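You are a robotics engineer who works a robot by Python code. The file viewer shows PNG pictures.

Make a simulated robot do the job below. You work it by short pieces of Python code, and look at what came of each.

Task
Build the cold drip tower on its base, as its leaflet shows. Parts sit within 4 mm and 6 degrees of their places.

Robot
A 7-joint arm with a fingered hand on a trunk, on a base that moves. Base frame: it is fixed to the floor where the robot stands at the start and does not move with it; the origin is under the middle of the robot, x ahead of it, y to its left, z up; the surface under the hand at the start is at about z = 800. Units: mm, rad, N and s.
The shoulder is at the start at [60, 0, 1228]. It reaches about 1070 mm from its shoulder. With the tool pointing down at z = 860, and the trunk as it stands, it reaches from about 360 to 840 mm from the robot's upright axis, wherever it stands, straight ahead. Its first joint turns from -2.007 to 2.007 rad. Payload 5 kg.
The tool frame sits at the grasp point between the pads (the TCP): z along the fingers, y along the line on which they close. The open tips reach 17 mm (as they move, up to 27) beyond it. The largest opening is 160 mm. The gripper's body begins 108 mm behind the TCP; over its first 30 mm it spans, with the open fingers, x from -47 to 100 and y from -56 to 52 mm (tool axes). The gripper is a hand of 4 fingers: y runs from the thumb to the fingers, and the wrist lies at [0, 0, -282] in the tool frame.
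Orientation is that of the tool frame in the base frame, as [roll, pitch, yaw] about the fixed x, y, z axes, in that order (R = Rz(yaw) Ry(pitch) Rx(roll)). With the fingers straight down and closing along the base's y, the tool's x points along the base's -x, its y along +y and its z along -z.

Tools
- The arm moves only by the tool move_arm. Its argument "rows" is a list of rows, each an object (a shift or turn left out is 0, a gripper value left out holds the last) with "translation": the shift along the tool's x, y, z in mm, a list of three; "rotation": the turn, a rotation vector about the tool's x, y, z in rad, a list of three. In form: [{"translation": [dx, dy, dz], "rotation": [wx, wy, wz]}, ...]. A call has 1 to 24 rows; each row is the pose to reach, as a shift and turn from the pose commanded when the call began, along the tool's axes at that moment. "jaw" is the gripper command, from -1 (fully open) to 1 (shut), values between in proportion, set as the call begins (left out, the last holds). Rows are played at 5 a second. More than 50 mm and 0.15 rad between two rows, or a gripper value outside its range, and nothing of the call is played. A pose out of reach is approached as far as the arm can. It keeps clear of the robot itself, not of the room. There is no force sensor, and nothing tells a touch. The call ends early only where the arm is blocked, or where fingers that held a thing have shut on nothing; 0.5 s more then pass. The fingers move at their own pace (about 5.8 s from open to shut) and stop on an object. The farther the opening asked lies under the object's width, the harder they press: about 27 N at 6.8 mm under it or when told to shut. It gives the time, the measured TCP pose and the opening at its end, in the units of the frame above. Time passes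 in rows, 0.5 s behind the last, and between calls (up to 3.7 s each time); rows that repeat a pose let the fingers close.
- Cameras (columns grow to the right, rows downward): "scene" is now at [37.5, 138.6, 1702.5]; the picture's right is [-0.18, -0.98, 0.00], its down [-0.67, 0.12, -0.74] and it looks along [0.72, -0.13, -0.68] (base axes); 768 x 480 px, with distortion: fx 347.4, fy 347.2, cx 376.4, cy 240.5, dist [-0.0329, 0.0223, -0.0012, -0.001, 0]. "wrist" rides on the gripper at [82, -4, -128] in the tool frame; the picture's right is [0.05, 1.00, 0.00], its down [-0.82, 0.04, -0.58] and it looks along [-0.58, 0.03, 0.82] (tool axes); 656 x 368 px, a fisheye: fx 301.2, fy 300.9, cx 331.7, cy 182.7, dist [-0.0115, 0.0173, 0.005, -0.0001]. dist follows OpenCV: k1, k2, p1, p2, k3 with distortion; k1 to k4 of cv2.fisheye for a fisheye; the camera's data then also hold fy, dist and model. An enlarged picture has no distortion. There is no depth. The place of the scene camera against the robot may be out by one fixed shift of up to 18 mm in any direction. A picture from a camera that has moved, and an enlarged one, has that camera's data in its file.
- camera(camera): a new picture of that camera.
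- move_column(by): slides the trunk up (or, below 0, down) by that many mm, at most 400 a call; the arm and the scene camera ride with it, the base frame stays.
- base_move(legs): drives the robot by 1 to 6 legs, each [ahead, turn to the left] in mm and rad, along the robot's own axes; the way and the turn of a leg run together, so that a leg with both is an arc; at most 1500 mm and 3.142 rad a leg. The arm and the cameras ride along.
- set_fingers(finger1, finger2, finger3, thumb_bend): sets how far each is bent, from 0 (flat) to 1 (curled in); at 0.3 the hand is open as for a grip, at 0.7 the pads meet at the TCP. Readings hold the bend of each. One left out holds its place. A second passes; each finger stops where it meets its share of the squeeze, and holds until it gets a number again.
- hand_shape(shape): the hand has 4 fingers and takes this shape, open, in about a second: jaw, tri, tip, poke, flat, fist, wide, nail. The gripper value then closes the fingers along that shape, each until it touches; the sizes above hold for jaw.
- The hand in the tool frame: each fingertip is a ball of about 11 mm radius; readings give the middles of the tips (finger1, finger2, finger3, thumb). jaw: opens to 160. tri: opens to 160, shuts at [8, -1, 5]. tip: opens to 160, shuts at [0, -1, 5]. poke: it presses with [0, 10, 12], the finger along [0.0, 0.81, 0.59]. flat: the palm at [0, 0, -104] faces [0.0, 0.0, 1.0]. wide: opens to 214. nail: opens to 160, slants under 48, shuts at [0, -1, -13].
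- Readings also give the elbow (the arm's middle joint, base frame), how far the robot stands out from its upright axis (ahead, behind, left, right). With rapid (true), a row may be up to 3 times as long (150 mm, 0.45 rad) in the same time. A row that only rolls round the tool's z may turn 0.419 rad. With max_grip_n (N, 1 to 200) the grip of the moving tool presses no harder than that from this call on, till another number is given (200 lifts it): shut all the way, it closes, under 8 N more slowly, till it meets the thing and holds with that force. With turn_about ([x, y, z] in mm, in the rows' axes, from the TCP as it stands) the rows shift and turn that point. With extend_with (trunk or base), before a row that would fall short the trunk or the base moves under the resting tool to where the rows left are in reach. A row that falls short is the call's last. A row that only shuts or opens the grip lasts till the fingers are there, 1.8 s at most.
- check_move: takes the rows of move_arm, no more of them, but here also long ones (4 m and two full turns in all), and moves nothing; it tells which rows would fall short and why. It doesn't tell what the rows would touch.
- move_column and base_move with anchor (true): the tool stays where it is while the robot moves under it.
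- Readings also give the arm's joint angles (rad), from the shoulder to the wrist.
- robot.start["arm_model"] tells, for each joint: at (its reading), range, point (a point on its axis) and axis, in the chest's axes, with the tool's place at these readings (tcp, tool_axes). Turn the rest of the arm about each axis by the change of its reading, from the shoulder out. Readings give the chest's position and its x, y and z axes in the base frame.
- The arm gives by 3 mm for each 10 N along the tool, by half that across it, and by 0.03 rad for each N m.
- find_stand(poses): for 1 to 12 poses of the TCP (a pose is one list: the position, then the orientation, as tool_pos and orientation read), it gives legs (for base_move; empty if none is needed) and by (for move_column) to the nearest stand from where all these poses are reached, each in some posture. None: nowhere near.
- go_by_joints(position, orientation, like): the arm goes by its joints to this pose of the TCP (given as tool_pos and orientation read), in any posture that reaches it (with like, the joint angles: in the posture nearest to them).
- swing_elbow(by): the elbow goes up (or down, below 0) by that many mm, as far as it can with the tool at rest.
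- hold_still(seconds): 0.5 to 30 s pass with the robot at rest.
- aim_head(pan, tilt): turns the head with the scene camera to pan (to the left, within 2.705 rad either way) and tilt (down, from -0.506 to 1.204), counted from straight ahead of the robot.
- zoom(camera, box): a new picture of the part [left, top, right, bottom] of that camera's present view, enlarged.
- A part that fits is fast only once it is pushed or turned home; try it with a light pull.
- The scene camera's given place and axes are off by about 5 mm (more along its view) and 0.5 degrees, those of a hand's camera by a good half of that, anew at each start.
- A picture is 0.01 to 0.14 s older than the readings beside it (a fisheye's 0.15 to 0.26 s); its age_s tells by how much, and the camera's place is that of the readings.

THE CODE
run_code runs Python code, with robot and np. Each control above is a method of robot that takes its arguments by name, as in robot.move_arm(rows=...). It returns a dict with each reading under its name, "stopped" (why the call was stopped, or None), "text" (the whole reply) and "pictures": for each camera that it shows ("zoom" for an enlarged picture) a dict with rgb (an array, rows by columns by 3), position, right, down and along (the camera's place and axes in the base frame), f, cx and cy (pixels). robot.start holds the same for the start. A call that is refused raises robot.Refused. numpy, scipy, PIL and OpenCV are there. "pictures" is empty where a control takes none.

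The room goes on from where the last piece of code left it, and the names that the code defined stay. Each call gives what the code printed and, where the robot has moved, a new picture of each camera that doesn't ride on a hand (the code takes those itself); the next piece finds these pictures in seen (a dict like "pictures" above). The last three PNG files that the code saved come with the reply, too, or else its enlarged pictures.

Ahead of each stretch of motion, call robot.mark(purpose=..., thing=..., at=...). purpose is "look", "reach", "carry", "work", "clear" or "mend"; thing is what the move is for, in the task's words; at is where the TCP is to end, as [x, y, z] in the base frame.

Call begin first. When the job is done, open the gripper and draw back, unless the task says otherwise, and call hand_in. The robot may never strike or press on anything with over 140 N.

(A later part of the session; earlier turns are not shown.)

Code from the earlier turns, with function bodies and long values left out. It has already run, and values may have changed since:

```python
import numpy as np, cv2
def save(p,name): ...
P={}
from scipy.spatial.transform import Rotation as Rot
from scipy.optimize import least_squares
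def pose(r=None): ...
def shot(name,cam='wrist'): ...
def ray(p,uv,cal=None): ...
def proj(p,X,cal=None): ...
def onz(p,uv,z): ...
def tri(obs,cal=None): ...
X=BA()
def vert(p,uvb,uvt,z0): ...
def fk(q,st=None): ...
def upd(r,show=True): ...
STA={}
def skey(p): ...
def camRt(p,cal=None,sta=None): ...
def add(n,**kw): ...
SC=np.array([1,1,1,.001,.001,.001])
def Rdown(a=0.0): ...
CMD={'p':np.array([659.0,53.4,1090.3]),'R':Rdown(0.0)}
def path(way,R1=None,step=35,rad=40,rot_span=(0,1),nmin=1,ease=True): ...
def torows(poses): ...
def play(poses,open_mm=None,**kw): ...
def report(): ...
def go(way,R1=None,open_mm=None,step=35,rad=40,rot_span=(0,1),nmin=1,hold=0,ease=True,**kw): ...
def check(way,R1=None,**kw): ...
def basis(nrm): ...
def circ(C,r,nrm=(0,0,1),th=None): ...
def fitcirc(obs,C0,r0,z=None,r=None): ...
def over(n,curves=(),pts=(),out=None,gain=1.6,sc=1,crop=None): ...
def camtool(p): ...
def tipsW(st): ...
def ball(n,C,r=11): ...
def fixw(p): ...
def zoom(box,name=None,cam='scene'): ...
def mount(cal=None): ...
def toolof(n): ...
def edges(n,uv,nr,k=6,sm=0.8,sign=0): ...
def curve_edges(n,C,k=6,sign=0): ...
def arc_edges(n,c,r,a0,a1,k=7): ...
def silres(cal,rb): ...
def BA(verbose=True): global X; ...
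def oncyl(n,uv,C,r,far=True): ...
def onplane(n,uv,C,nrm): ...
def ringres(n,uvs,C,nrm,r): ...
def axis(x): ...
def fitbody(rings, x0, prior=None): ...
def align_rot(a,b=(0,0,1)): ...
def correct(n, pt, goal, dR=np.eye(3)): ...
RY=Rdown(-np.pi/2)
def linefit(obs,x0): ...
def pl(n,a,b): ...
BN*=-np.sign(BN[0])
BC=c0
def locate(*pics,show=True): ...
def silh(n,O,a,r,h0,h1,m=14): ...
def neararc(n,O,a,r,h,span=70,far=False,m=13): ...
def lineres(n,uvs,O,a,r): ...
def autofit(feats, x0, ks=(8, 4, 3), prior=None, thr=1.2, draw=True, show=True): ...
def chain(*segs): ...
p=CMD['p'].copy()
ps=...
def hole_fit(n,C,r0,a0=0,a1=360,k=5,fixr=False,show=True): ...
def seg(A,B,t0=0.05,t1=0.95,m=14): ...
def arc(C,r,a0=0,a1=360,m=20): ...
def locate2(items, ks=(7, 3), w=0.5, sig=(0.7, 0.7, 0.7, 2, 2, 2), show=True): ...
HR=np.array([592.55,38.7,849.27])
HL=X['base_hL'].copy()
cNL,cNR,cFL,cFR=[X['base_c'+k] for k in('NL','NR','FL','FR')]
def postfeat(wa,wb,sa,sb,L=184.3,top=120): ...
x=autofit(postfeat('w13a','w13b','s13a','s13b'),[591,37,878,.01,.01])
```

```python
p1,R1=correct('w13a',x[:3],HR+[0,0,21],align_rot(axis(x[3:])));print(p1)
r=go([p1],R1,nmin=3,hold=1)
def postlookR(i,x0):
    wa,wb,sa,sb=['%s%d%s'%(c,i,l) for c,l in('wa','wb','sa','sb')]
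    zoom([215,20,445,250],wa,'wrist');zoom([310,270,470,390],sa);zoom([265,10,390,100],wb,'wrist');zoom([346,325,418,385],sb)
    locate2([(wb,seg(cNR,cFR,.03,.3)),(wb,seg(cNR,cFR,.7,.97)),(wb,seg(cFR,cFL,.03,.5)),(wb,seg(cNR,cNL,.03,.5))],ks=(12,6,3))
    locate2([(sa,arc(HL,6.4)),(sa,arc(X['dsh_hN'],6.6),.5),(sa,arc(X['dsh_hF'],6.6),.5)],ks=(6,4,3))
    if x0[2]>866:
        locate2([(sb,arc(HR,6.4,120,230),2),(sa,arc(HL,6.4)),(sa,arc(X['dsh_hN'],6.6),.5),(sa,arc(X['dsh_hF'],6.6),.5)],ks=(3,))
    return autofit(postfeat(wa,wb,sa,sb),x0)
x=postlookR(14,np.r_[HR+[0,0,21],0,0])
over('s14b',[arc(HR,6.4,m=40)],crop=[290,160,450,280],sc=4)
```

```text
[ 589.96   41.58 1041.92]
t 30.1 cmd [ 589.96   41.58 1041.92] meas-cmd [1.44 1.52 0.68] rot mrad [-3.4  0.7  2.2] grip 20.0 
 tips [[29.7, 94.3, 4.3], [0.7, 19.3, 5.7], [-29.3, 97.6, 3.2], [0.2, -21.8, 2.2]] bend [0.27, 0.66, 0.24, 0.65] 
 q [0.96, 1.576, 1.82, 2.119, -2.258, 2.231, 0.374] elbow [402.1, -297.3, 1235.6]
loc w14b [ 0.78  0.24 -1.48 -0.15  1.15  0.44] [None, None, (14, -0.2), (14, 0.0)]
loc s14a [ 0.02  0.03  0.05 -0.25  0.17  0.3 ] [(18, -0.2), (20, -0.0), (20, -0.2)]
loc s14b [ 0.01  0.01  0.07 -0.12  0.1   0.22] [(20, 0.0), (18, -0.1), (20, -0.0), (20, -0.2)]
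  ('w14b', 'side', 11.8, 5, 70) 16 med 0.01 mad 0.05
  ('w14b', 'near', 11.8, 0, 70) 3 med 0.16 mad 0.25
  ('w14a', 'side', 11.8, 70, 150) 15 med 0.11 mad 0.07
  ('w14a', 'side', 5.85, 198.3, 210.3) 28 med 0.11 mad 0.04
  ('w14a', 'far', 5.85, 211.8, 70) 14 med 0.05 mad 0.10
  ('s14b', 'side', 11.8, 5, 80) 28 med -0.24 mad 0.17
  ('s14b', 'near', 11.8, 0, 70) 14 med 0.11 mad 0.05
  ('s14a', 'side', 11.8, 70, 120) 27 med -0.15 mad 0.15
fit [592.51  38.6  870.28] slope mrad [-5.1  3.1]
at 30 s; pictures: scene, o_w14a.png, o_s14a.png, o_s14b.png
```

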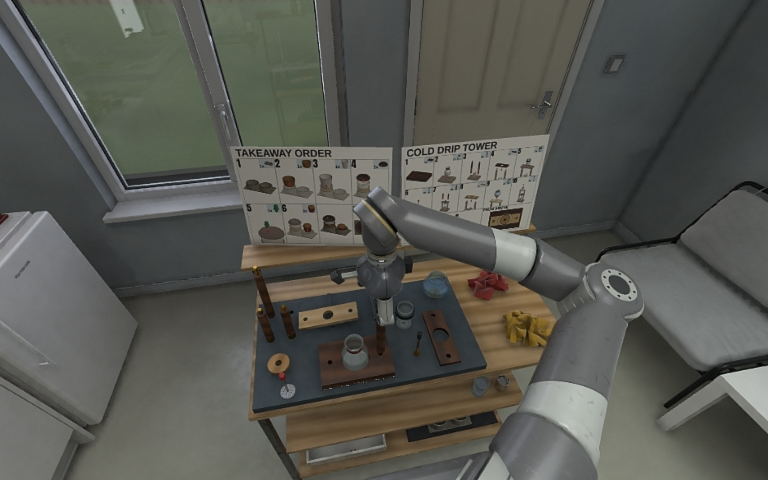

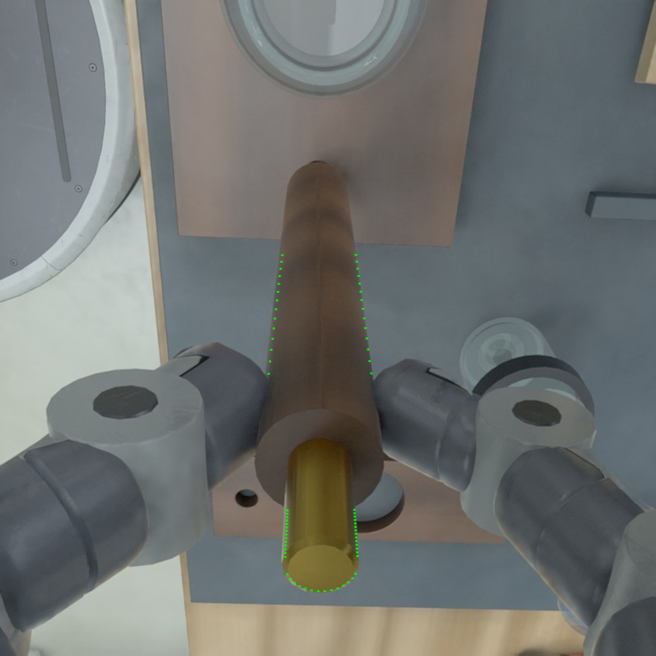

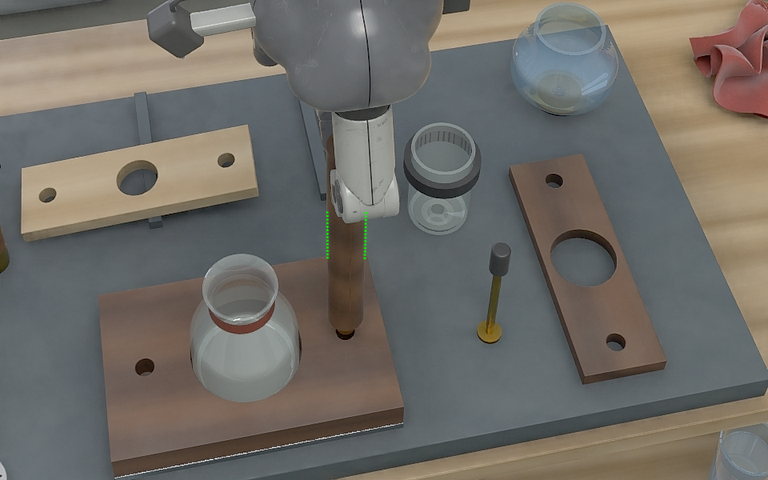

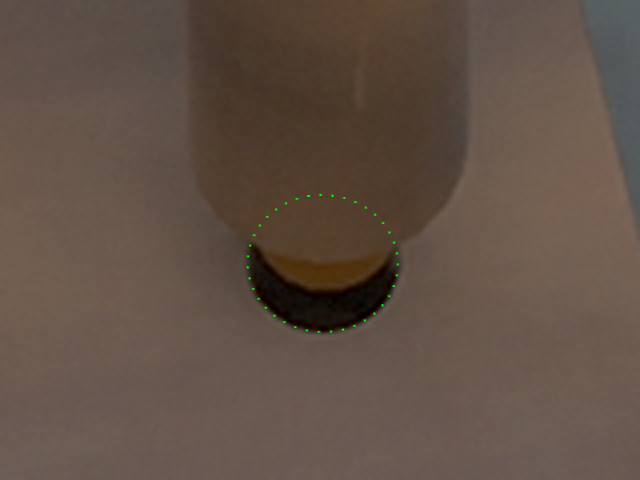

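```python
p=CMD['p'].copy()
robot.mark(purpose='work',thing='first long post',at=list(p-[0,0,23]))
r=play([(p-[0,0,d],CMD['R']) for d in (2,4.5,7,11,15,19,22,23)])
x=postlookR(15,np.r_[HR+[0,0,0.5],0,0])
over('s15b',[arc(HR,11.8,m=40)],crop=[290,160,450,280],sc=4)
```

```text
t 31.9 cmd [ 589.96   41.58 1018.92] meas-cmd [1.84 0.52 4.28] rot mrad [-1.4  0.7  2.2] grip 20.4 
 tips [[29.7, 94.3, 4.3], [0.7, 19.3, 5.7], [-29.3, 97.6, 3.2], [0.2, -21.8, 2.2]] bend [0.27, 0.66, 0.24, 0.65] 
 q [0.967, 1.602, 1.78, 2.131, -2.276, 2.192, 0.393] elbow [399.1, -295.9, 1226.7]
loc w15b [ 1.55  0.01  2.62 -0.2   1.22 -0.79] [(14, -0.1), (14, 0.6), (12, -0.0), (10, -0.1)]
loc s15a [ 0.02  0.03  0.04 -0.25  0.22  0.35] [(18, -0.2), (20, -0.0), (20, -0.2)]
  ('w15b', 'side', 11.8, 5, 70) 28 med 0.12 mad 0.08
  ('w15b', 'near', 11.8, 0, 70) 14 med 0.08 mad 0.05
  ('w15a', 'side', 11.8, 70, 150) 28 med 0.07 mad 0.05
  ('w15a', 'side', 5.85, 198.3, 210.3) 26 med -0.07 mad 0.03
  ('w15a', 'far', 5.85, 211.8, 70) 14 med 0.07 mad 0.13
  ('s15b', 'side', 11.8, 5, 80) 28 med -0.31 mad 0.30
  ('s15b', 'near', 11.8, 0, 70) 14 med 0.18 mad 0.19
  ('s15a', 'side', 11.8, 70, 120) 26 med -0.08 mad 0.07
fit [592.72  38.85 849.73] slope mrad [-0.2 -2.7]
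at 32 s; pictures: scene, o_w15a.png, o_s15a.png, o_s15b.png
```

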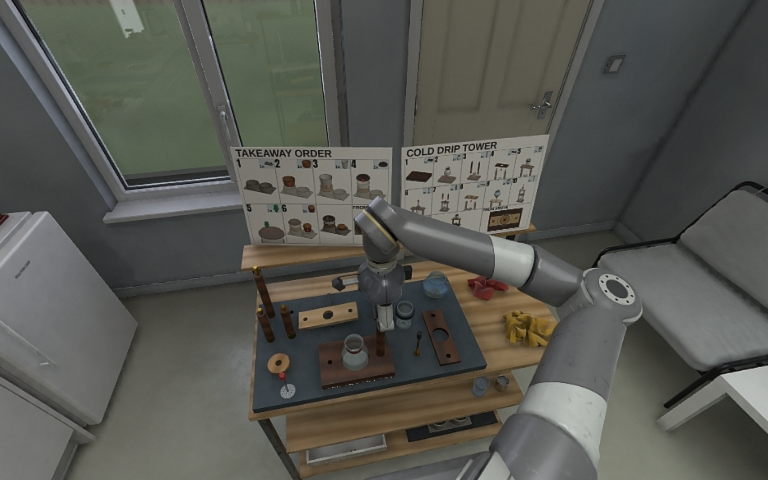

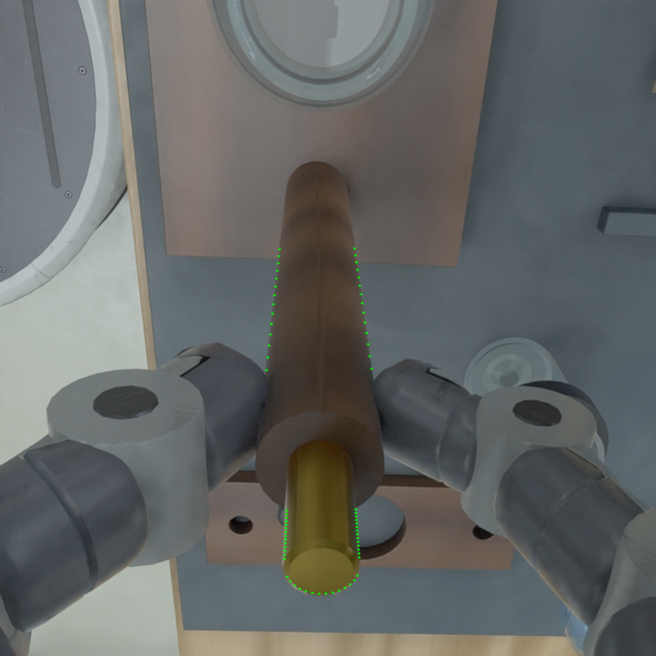

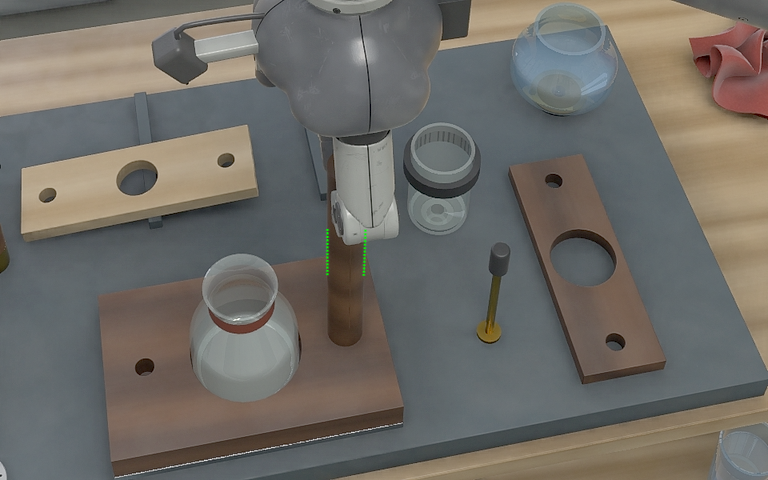

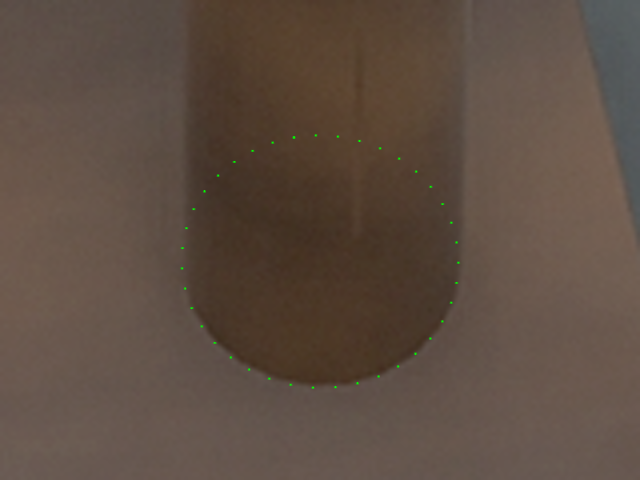

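```python
p=CMD['p'].copy()
robot.mark(purpose='clear',thing='first long post',at=list(p+[0,0,75]))
r=play([(p+[0,0,d],CMD['R']) for d in (1.5,2.5)],open_mm=44)
R60=Rdown(-np.pi/3)
tgt=np.array([794.6,338.7,996])+1.25*R60[:,1]+[-2.0,0.5,0]
way=[p+[0,0,95],[tgt[0],tgt[1],1095],tgt]
check(way,R60,rot_span=(.3,.8))
robot.mark(purpose='reach',thing='second long post',at=list(tgt))
r=go(way,R60,step=36,rad=32,rot_span=(.3,.8),hold=1)
zoom([215,20,445,250],'w16a','wrist');zoom([235,238,395,338],'s16a');zoom([310,270,470,390],'s16b')
```

```text
t 32.8 cmd [ 589.96   41.58 1021.42] meas-cmd [ 2.44  0.52 -1.52] rot mrad [-3.4  2.7 -0.8] grip 32.9 
 tips [[30.6, 98.4, 2.1], [0.3, 25.4, 5.9], [-30.0, 101.2, 1.2], [-0.1, -27.9, 3.7]] bend [0.23, 0.62, 0.2, 0.62] 
 q [0.965, 1.62, 1.777, 2.131, -2.3, 2.206, 0.384] elbow [398.9, -294.0, 1222.9]
every row is in reach
fingertips at the last pose, as now bent (base frame): [[873.0, 420.0, 998.0], [821.0, 355.0, 990.0], [905.0, 369.0, 998.0], [767.0, 324.0, 992.0]]
t 37.6 cmd [793.68 339.82 996.  ] meas-cmd [-0.68 -1.52 -1.4 ] rot mrad [-1.4  4.5 -1.4] grip 45.6 
 tips [[29.7, 124.3, -15.0], [0.2, 33.9, 6.2], [-30.0, 122.3, -13.4], [-0.1, -34.8, 4.4]] bend [0.01, 0.59, 0.02, 0.58] 
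 q [-0.007, 1.51, 1.602, 0.942, -2.201, 2.002, -0.23] elbow [534.8, 46.3, 1254.1]
at 38 s; pictures: scene, w16a.png, s16a.png, s16b.png
```

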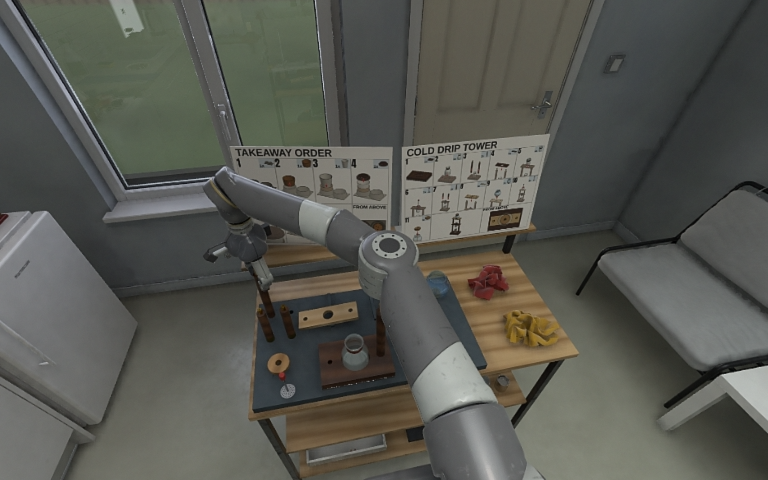

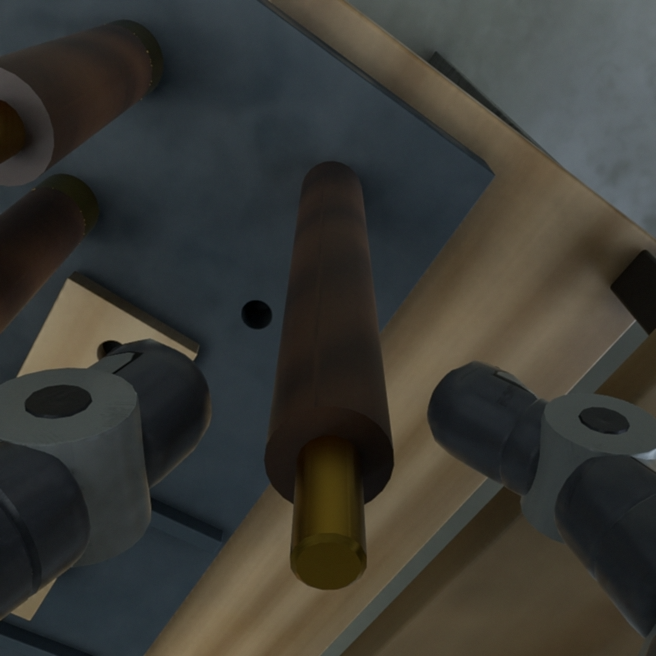

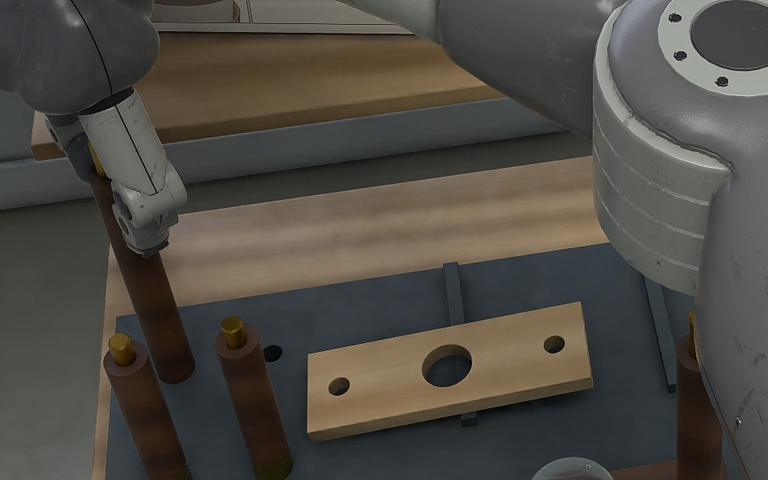

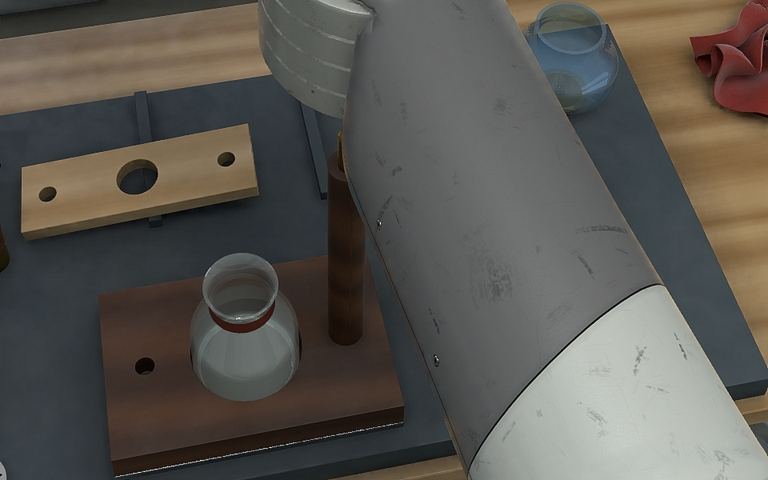

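```python
x=autofit([('w16a','side',11.8,10,150),('w16a','near',11.8,0,70),('w16a','side',5.85,198,210),('w16a','far',5.85,211.8,70)],[794.6,338.7,822,0,0],prior=lambda x:[(x[2]-822)*2],draw=False,show=False,ks=(14,6,3))
tp,tR=toolof('w16a');d=tR.T@(x[:3]+axis(x[3:])*(tp[2]-5.3-x[2])-tp);print(x,d)
assert abs(d[0])<2 and abs(d[1])<3
p=CMD['p']+tR@np.array([d[0],d[1]+1.2,0])
robot.mark(purpose='reach',thing='second long post',at=list(p))
r=play([(p,CMD['R'])]*6,open_mm=0,max_grip_n=16)
assert 17<r['grip_width']<25
robot.mark(purpose='carry',thing='second long post',at=[588.7,177,1020])
RI=Rot.from_rotvec([0,-0.016,0]).as_matrix()@RY
ps=chain(dict(way=[p+[0,0,5]],ease=False),dict(way=[p+[0,0,30]],step=13,ease=False),dict(way=[p+[0,0,85],[775,215,1080],[680,180,1078],[589,177,1075],[589,177,1047]],R1=RI,step=34,rot_span=(.55,.9)))
for q,R in ps[::2]: print(q,((q+np.array([[30,124,-14],[-30,124,-14]])@R.T-BC)@BN-11).round(0))
```

```text
[793.19 338.56 824.92  -0.    -0.  ] [0.56 0.38 5.3 ]
t 39.3 cmd [794.78 341.1  996.  ] meas-cmd [-0.68  0.4  -3.4 ] rot mrad [-1.3  2.2 -4.4] grip 20.9 
 tips [[29.8, 116.4, -8.1], [0.0, 19.4, 6.2], [-30.1, 113.7, -5.0], [0.1, -23.5, 3.8]] bend [0.09, 0.66, 0.12, 0.64] 
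 q [-0.017, 1.511, 1.6, 0.929, -2.201, 1.998, -0.236] elbow [531.7, 45.1, 1252.4]
[ 794.78  341.1  1001.  ] [64. 25.]
[ 794.78  341.1  1026.  ] [67. 27.]
[ 794.74  340.83 1057.38] [70. 31.]
[ 789.11  304.98 1080.6 ] [71. 32.]
[ 779.42  246.2  1080.24] [69. 30.]
[ 736.66  200.88 1079.19] [102.  63.]
[ 676.27  182.54 1077.78] [140. 110.]
[ 622.22  178.1  1075.98] [176. 156.]
[ 589.    177.   1060.49] [198. 186.]
at 39 s; pictures: scene
```

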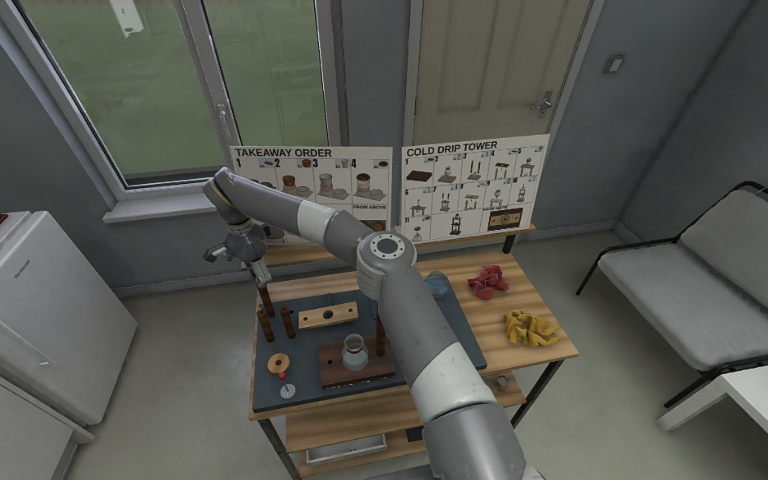

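```python
r=play(ps+[ps[-1]])
hl=hole_fit('s2b',HL,6.4);hole_fit('w1a',HL,6.4)
def postlookL(i,x0,ks=(14,6,3)):
    wa,wb,sa,sb=['%s%d%s'%(c,i,l) for c,l in('wa','wb','sa','sb')]
    zoom([215,20,445,250],wa,'wrist');zoom([260,280,420,400],sa);zoom([265,10,390,100],wb,'wrist');zoom([295,325,367,385],sb)
    locate2([(wb,seg(cNL,cFL,.03,.97)),(wa,seg(cFL,cFR,.03,.8)),(wa,seg(cNL,cNR,.03,.8)),(wb,seg(cFL,cFR,.03,.3)),(wb,seg(cNL,cNR,.03,.3))],ks=(14,6,3))
    it=[(sa,seg(cNL,cFL)),(sb,seg(cNL,cFL,.2,.95)),(sa,seg(cNL,cNR)),(sa,arc(X['filter_disc'],21,60,300),.3)]
    locate2(it,ks=(6,4,3))
    if x0[2]>866:
        locate2(it+[(sb,arc(HL,6.4,110,250),2)],ks=(3,))
    return autofit(postfeat(wa,wb,sa,sb),x0,ks=ks)
x=postlookL(17,np.r_[HL+[0,0,26],0,0])
over('s17b',[arc(HL,6.4,m=40)]);over('w17b',[arc(HL,6.4,m=40),seg(cNL,cFL),seg(cFL,cFR),seg(cNL,cNR)])
```

```text
t 43.3 cmd [ 589.  177. 1047.] meas-cmd [ 0.8  0.3 -1.4] rot mrad [-3.   0.4 -0.8] grip 19.6 
 tips [[29.9, 100.3, 2.4], [-0.4, 18.2, 5.5], [-29.4, 96.5, 4.2], [0.1, -23.5, 3.8]] bend [0.22, 0.66, 0.26, 0.64] 
 q [0.62, 1.574, 1.82, 2.016, -2.292, 2.257, 0.595] elbow [485.3, -194.2, 1235.5]
s2b circle [591.36 175.19   6.39] off [0.1  0.17] n 30 mad 0.02
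w1a circle [591.24 174.66   6.34] off [-0.02 -0.36] n 30 mad 0.02
loc w17b [ 0.01  2.94 -2.89 -0.19  6.02 -1.88] [(14, -0.0), (10, 0.0), (11, -0.0), (14, 0.0), (14, -0.0)]
loc s17a [ 0.03 -0.    0.    0.02  0.25 -0.03] [(14, -0.3), (14, 0.2), (14, -0.0), None]
loc s17a [-0.02  0.03  0.09 -0.04  0.13  0.01] [(14, -0.5), (14, -0.5), (14, 0.0), None, (20, 0.0)]
  ('w17b', 'side', 11.8, 5, 70) 28 med 0.13 mad 0.05
  ('w17b', 'near', 11.8, 0, 70) 8 med -0.22 mad 0.09
  ('w17a', 'side', 11.8, 70, 150) 28 med 0.13 mad 0.01
  ('w17a', 'side', 5.85, 198.3, 210.3) 26 med -0.10 mad 0.17
  ('w17a', 'far', 5.85, 211.8, 70) 2 med -0.16 mad 0.39
  ('s17b', 'side', 11.8, 5, 80) 28 med -0.05 mad 0.10
  ('s17b', 'near', 11.8, 0, 70) 14 med 0.03 mad 0.09
  ('s17a', 'side', 11.8, 70, 120) 22 med -0.18 mad 0.05
fit [589.48 173.48 874.59] slope mrad [-0.8  1. ]
at 43 s; pictures: scene, o_s17a.png, o_s17b.png, o_w17b.png
```

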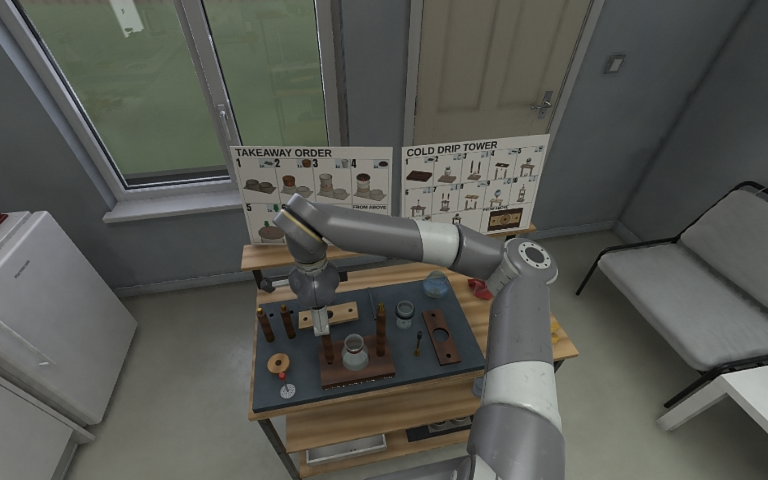

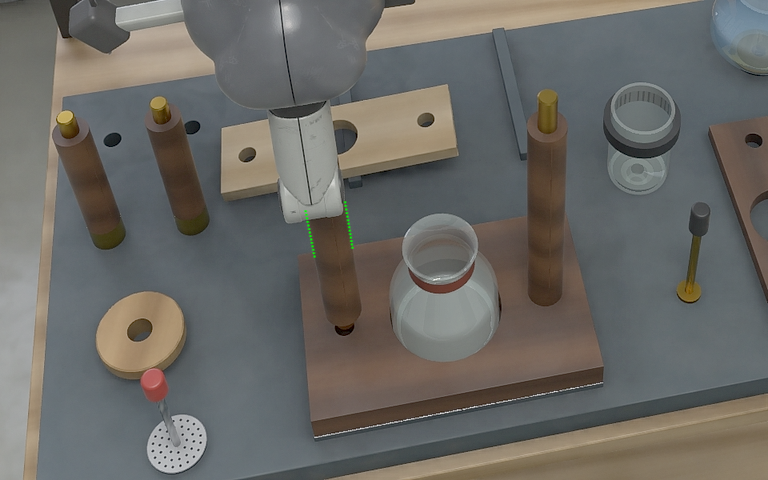

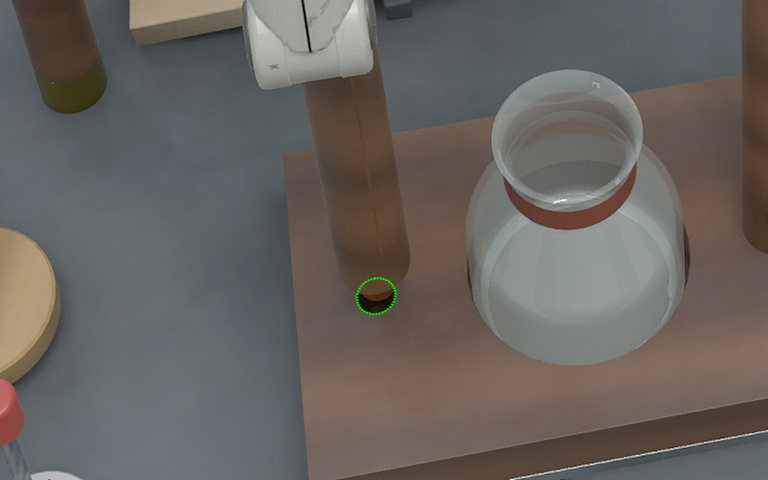

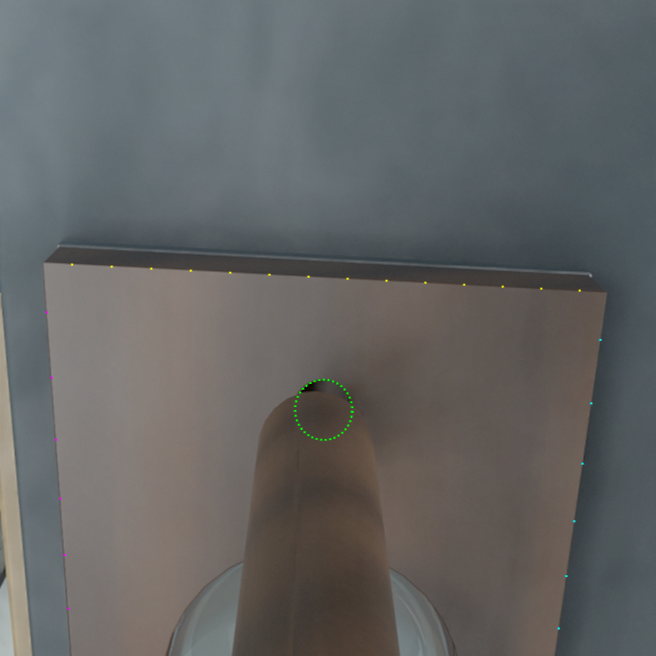

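```python
HL=np.array([591.3,175.05,849.27])
p1,R1=correct('w17a',x[:3],HL+[0,0,20.5]);print(p1)
r=go([p1],R1,nmin=2,hold=1)
x=postlookL(18,np.r_[HL+[0,0,20.5],0,0],ks=(8,4,3))
err=(x[:3]-axis(x[3:])*18-HL);print('peg err',err)
if np.linalg.norm(err[:2])<0.9:
    p=CMD['p']-[err[0],err[1],0];D=x[2]-HL[2]+2
    robot.mark(purpose='work',thing='second long post',at=list(p-[0,0,D]))
    r=play([(p-[0,0,d],CMD['R']) for d in (1,3.5,6.5,11,15,19,D-1,D)])
    x=postlookL(19,np.r_[HL+[0,0,0.5],0,0],ks=(8,4,3))
    over('s19b',[arc(HL,11.8,m=40)])
```

```text
[ 590.82  178.57 1042.18]
t 43.9 cmd [ 590.82  178.57 1042.18] meas-cmd [ 1.28 -0.07 -0.38] rot mrad [-5.   6.4 -0.8] grip 19.6 
 tips [[29.9, 100.3, 2.4], [-0.4, 18.2, 5.5], [-29.4, 96.5, 4.2], [0.1, -23.5, 3.8]] bend [0.22, 0.66, 0.26, 0.64] 
 q [0.614, 1.578, 1.812, 2.009, -2.293, 2.248, 0.595] elbow [487.0, -193.5, 1230.5]
loc w18b [ 0.55  0.36  1.65 -2.24  2.52 -0.05] [(14, 0.0), (11, 0.0), (13, 0.0), (14, 0.0), (14, 0.0)]
loc s18a [ 0.02 -0.01  0.    0.07  0.12 -0.08] [(14, -0.2), (14, 0.1), (14, 0.0), (3, -1.4)]
loc s18a [-0.04  0.03  0.09  0.02  0.01  0.06] [(14, -0.5), (14, -0.4), (14, 0.0), (2, -1.1), (20, -0.0)]
  ('w18b', 'side', 11.8, 5, 70) 28 med 0.08 mad 0.03
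  ('w18b', 'near', 11.8, 0, 70) 14 med -0.02 mad 0.03
  ('w18a', 'side', 11.8, 70, 150) 28 med 0.04 mad 0.02
  ('w18a', 'side', 5.85, 198.3, 210.3) 27 med -0.04 mad 0.04
  ('w18a', 'far', 5.85, 211.8, 70) 7 med 0.03 mad 0.09
  ('s18b', 'side', 11.8, 5, 80) 28 med -0.04 mad 0.08
  ('s18b', 'near', 11.8, 0, 70) 14 med 0.03 mad 0.07
  ('s18a', 'side', 11.8, 70, 120) 22 med -0.15 mad 0.15
fit [590.12 174.57 872.1 ] slope mrad [4.7 0.6]
peg err [-1.26 -0.49  4.83]
at 44 s; pictures: scene, o_w18a.png, o_s18b.png, o_s18a.png
```

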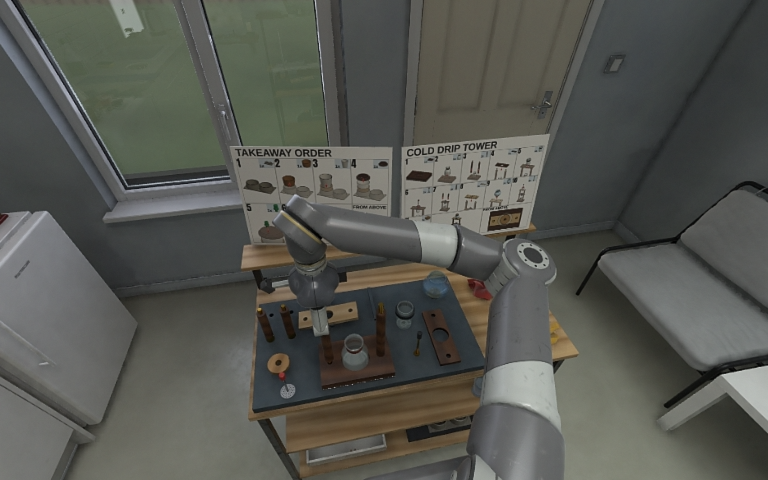

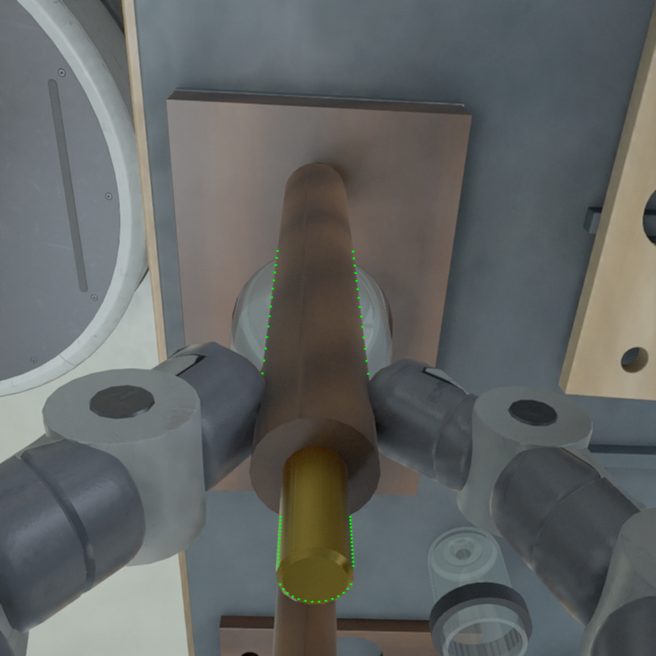

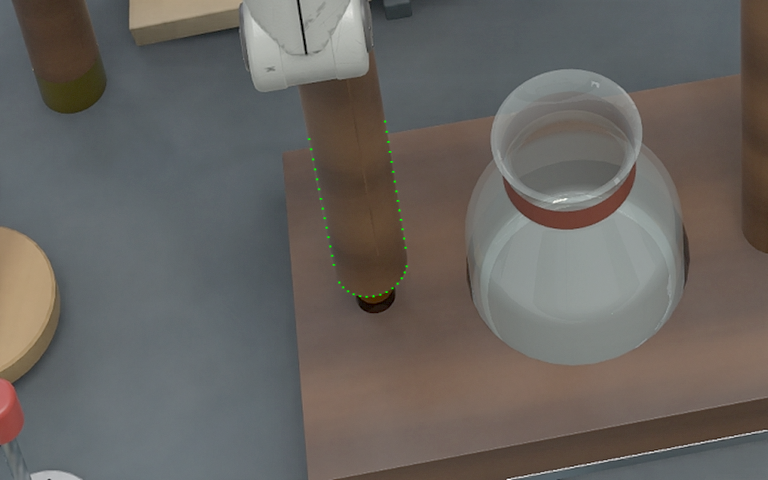

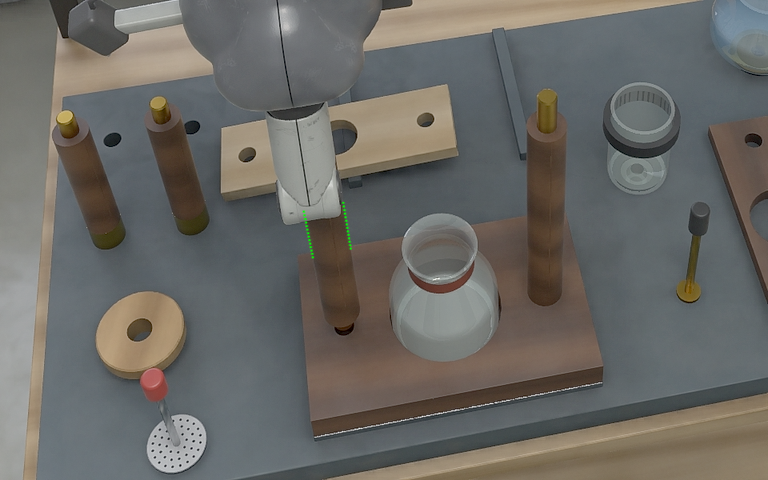

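```python
r=go([CMD['p']+[1.3,0.5,-3]],nmin=1,hold=1)
x=postlookL(19,np.r_[HL+[0,0,20],0,0],ks=(8,4,3))
err=(x[:3]-axis(x[3:])*18-HL);print('peg err',err)
if np.linalg.norm(err[:2])<0.7:
    p=CMD['p']-[err[0],err[1],0];D=x[2]-HL[2]+2
    robot.mark(purpose='work',thing='second long post',at=list(p-[0,0,D]))
    r=play([(p-[0,0,d],CMD['R']) for d in (1,3.5,6.5,11,15,18.5,D-1,D)])
    x=postlookL(20,np.r_[HL+[0,0,0.5],0,0],ks=(8,4,3))
    over('s20b',[arc(HL,11.8,m=40)])
```

```text
t 44.4 cmd [ 592.12  179.07 1039.18] meas-cmd [ 1.48  0.33 -1.58] rot mrad [-5.   6.4 -0.8] grip 19.6 
 tips [[29.9, 100.3, 2.4], [-0.4, 18.2, 5.5], [-29.4, 96.5, 4.2], [0.1, -23.5, 3.8]] bend [0.22, 0.66, 0.26, 0.64] 
 q [0.613, 1.581, 1.805, 2.007, -2.297, 2.243, 0.597] elbow [487.4, -190.6, 1232.4]
loc w19b [ 0.27  1.76 -0.57 -0.28  3.77 -0.27] [(14, 0.0), (10, 0.0), (10, -0.0), (14, 0.1), (14, -0.1)]
loc s19a [ 0.02  0.    0.   -0.03  0.17 -0.09] [(14, -0.3), (14, -0.0), (14, 0.0), (1, -1.5)]
loc s19a [-0.02  0.04  0.07 -0.04  0.08  0.05] [(14, -0.5), (14, -0.5), (14, -0.0), (1, -1.5), (20, -0.0)]
  ('w19b', 'side', 11.8, 5, 70) 28 med 0.07 mad 0.02
  ('w19b', 'near', 11.8, 0, 70) 14 med 0.00 mad 0.03
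  ('w19a', 'side', 11.8, 70, 150) 28 med 0.05 mad 0.02
  ('w19a', 'side', 5.85, 198.3, 210.3) 27 med -0.03 mad 0.04
  ('w19a', 'far', 5.85, 211.8, 70) 12 med 0.12 mad 0.15
  ('s19b', 'side', 11.8, 5, 80) 28 med -0.10 mad 0.09
  ('s19b', 'near', 11.8, 0, 70) 10 med 0.74 mad 0.17
  ('s19a', 'side', 11.8, 70, 120) 25 med -0.32 mad 0.14
fit [591.18 175.34 870.54] slope mrad [3.5 1.3]
peg err [-0.18  0.26  3.27]
t 46.3 cmd [ 592.3   178.81 1015.91] meas-cmd [ 1.    0.49 -0.01] rot mrad [-2.   0.4 -0.8] grip 19.8 
 tips [[29.9, 100.3, 2.4], [-0.4, 18.2, 5.5], [-29.4, 96.5, 4.2], [0.1, -23.5, 3.8]] bend [0.22, 0.66, 0.26, 0.64] 
 q [0.621, 1.613, 1.768, 2.021, -2.316, 2.203, 0.62] elbow [486.5, -194.3, 1222.6]
loc w20b [ 0.3  -0.    1.35 -0.29  4.79 -0.07] [(14, 0.0), (12, -0.3), (8, -0.0), (14, -0.1), (12, -0.0)]
loc s20a [ 0.01 -0.    0.    0.03  0.13  0.  ] [(14, -0.3), (14, 0.2), (14, 0.0), (1, -1.5)]
  ('w20b', 'side', 11.8, 5, 70) 23 med 0.16 mad 0.13
  ('w20b', 'near', 11.8, 0, 70) 10 med 0.12 mad 0.18
  ('w20a', 'side', 11.8, 70, 150) 21 med 0.03 mad 0.29
  ('w20a', 'side', 5.85, 198.3, 210.3) 22 med 0.13 mad 0.02
  ('w20a', 'far', 5.85, 211.8, 70) 4 med 0.40 mad 0.19
  ('s20b', 'side', 11.8, 5, 80) 28 med -0.06 mad 0.13
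  ('s20b', 'near', 11.8, 0, 70) 13 med 0.02 mad 0.06
  ('s20a', 'side', 11.8, 70, 120) 23 med -0.28 mad 0.04
fit [591.27 174.47 849.48] slope mrad [ 2.8 -3.4]
at 46 s; pictures: scene, o_w20a.png, o_s20a.png, o_s20b.png
```

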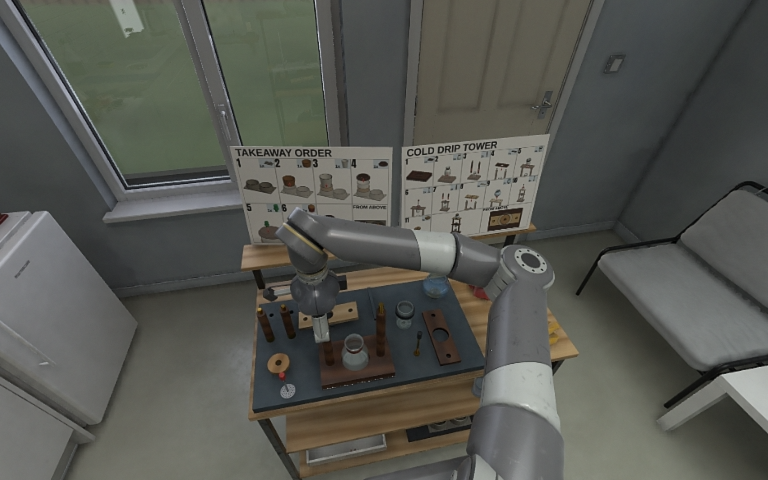

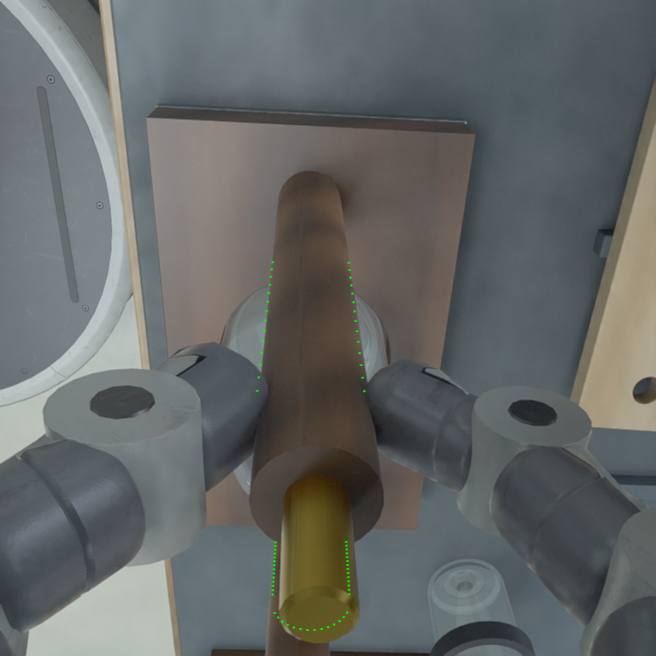

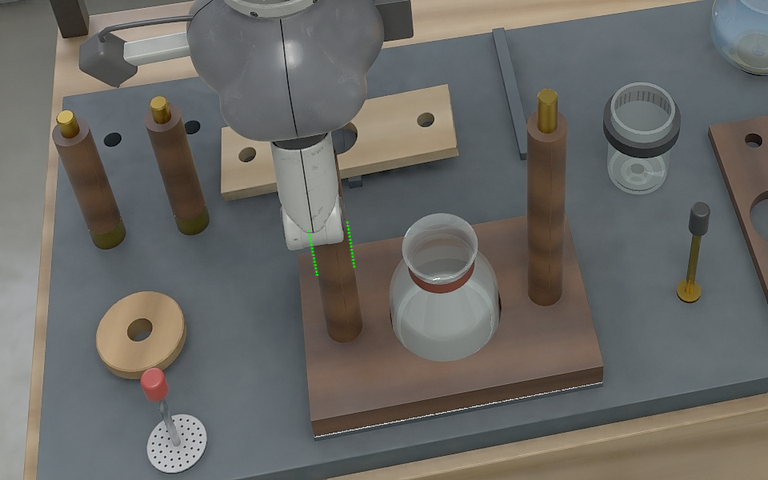

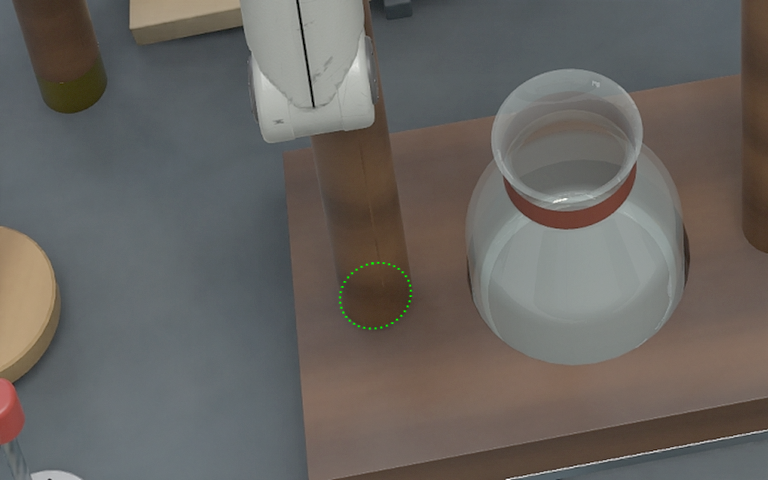

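```python
print(toolof('w19a')[0],toolof('w20a')[0])
x=autofit(postfeat('w20a','w20b','s20a','s20b'),[591.3,174.5,850,0.009,-0.010],ks=(10,5,3))
```

```text
[ 594.14  176.98 1039.4 ] [ 594.92  177.46 1014.77]
  ('w20b', 'side', 11.8, 5, 70) 27 med 0.10 mad 0.12
  ('w20b', 'near', 11.8, 0, 70) 10 med 0.45 mad 0.10
  ('w20a', 'side', 11.8, 70, 150) 27 med 0.22 mad 0.10
  ('w20a', 'side', 5.85, 198.3, 210.3) 28 med 0.20 mad 0.01
  ('w20a', 'far', 5.85, 211.8, 70) 14 med 0.12 mad 0.09
  ('s20b', 'side', 11.8, 5, 80) 28 med -0.10 mad 0.17
  ('s20b', 'near', 11.8, 0, 70) 13 med 0.37 mad 0.17
  ('s20a', 'side', 11.8, 70, 120) 23 med -0.33 mad 0.07
fit [590.6  174.49 851.7 ] slope mrad [11.9 -4.7]
at 46 s; pictures: o_w20a.png, o_s20b.png, o_s20a.png
```

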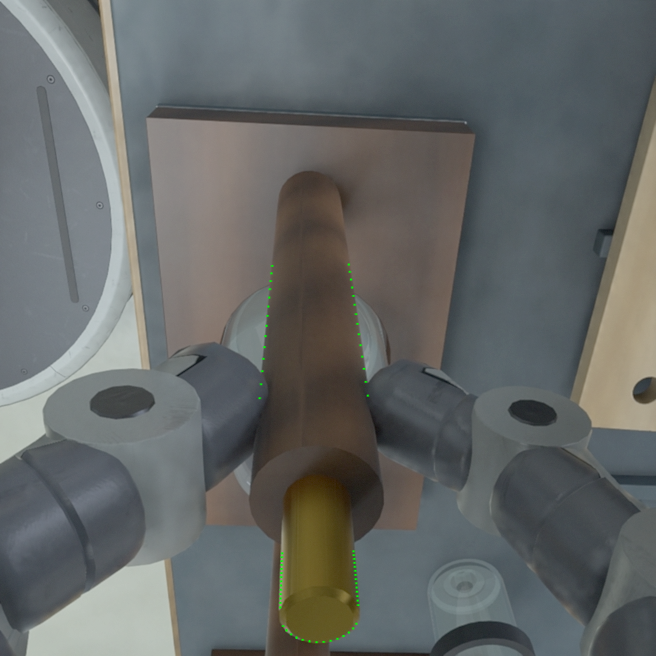

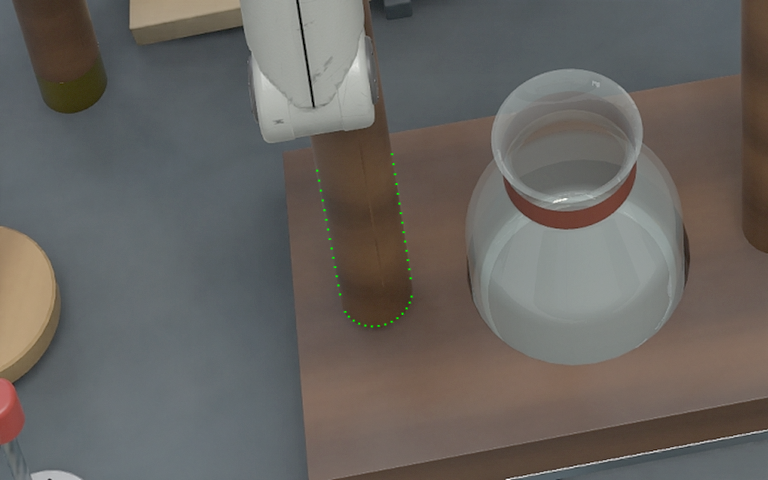

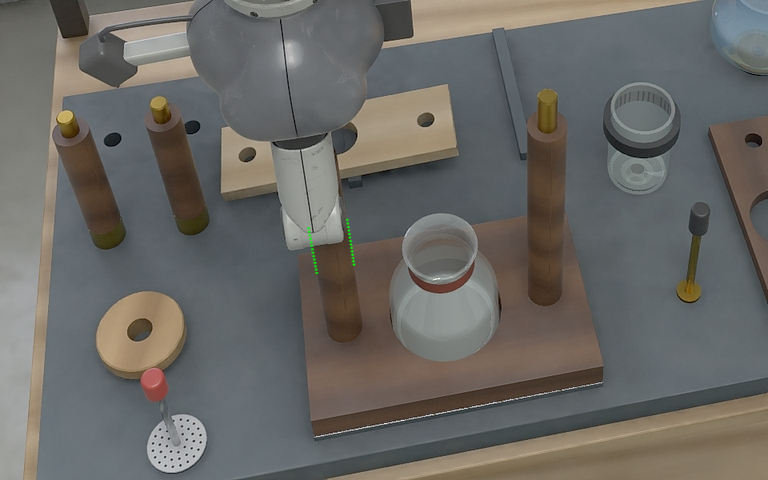

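```python
robot.mark(purpose='clear',thing='second long post',at=list(CMD['p']+[0,0,80]))
r=upd(robot.hand_shape(shape='jaw'),False);report()
x=postlookL(21,np.r_[HL+[0,0,0.5],0,0],ks=(12,6,3))
for k in ['dsh_hN','dsh_hF','dsh_cNL','dsh_cNR','dsh_cFL','dsh_cFR','needle_top','needle_disc','cyl_top']: print(k,X[k])
def zat(n,uv,xy):
    t,d=ray(n,uv);s=np.dot(np.array(xy[:2])-t[:2],d[:2])/np.dot(d[:2],d[:2]);return t+s*d
print(zat('s2d',(418,423.5),X['dsh_cNL']),zat('s2d',(540.5,401.5),X['dsh_cNR']),zat('w1c',(314.5,172.5),X['dsh_cNL']),zat('w4b',(557,228),X['dsh_cFL']))
```

```text
t 47.2 cmd [ 592.3   178.81 1015.91] meas-cmd [ 1.1   0.49 -0.11] rot mrad [-2.   2.4 -0.8] grip 159.8 
 tips [[30.0, 89.9, 6.6], [-0.1, 86.1, 8.3], [-29.6, 90.7, 7.1], [-0.4, -88.6, 7.6]] bend [0.3, 0.32, 0.29, 0.31] 
 q [0.621, 1.613, 1.768, 2.021, -2.316, 2.203, 0.62] elbow [486.5, -194.3, 1222.6]
loc w21b [ 1.66 -0.2   2.31  0.2   1.28 -0.48] [(14, 0.0), (14, 0.0), (14, -0.0), (14, -0.0), (11, 0.1)]
loc s21a [ 0.02 -0.01 -0.    0.02  0.25 -0.01] [(8, -0.2), (9, 0.3), (14, 0.0), (4, -1.6)]
  ('w21b', 'side', 11.8, 5, 70) 28 med 0.15 mad 0.06
  ('w21b', 'near', 11.8, 0, 70) 13 med 0.14 mad 0.05
  ('w21a', 'side', 11.8, 70, 150) 28 med 0.13 mad 0.03
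  ('w21a', 'side', 5.85, 198.3, 210.3) 17 med -0.01 mad 0.00
  ('w21a', 'far', 5.85, 211.8, 70) 13 med 0.08 mad 0.22
  ('s21b', 'side', 11.8, 5, 80) 22 med 0.05 mad 0.22
  ('s21b', 'near', 11.8, 0, 70) 9 med 0.11 mad 0.09
  ('s21a', 'side', 11.8, 70, 120) 24 med -0.52 mad 0.16
fit [591.35 174.79 849.5 ] slope mrad [ 0.4 -5.3]
dsh_hN [ 559.25 -144.75  833.69]
dsh_hF [ 695.19 -143.14  833.71]
dsh_cNL [ 539.19 -114.85  833.71]
dsh_cNR [ 539.6  -173.66  833.66]
dsh_cFL [ 714.87 -113.69  833.66]
dsh_cFR [ 715.06 -172.26  833.67]
needle_top [588.01 -62.87 926.22]
needle_disc [588.37 -63.56 824.19]
cyl_top [690.08 -51.   902.72]
[ 538.81 -115.49  823.87] [ 539.07 -174.39  823.36] [ 539.58 -114.75  823.38] [ 714.76 -113.71  824.37]
at 47 s; pictures: scene, o_w21a.png, o_s21b.png, o_s21a.png
```

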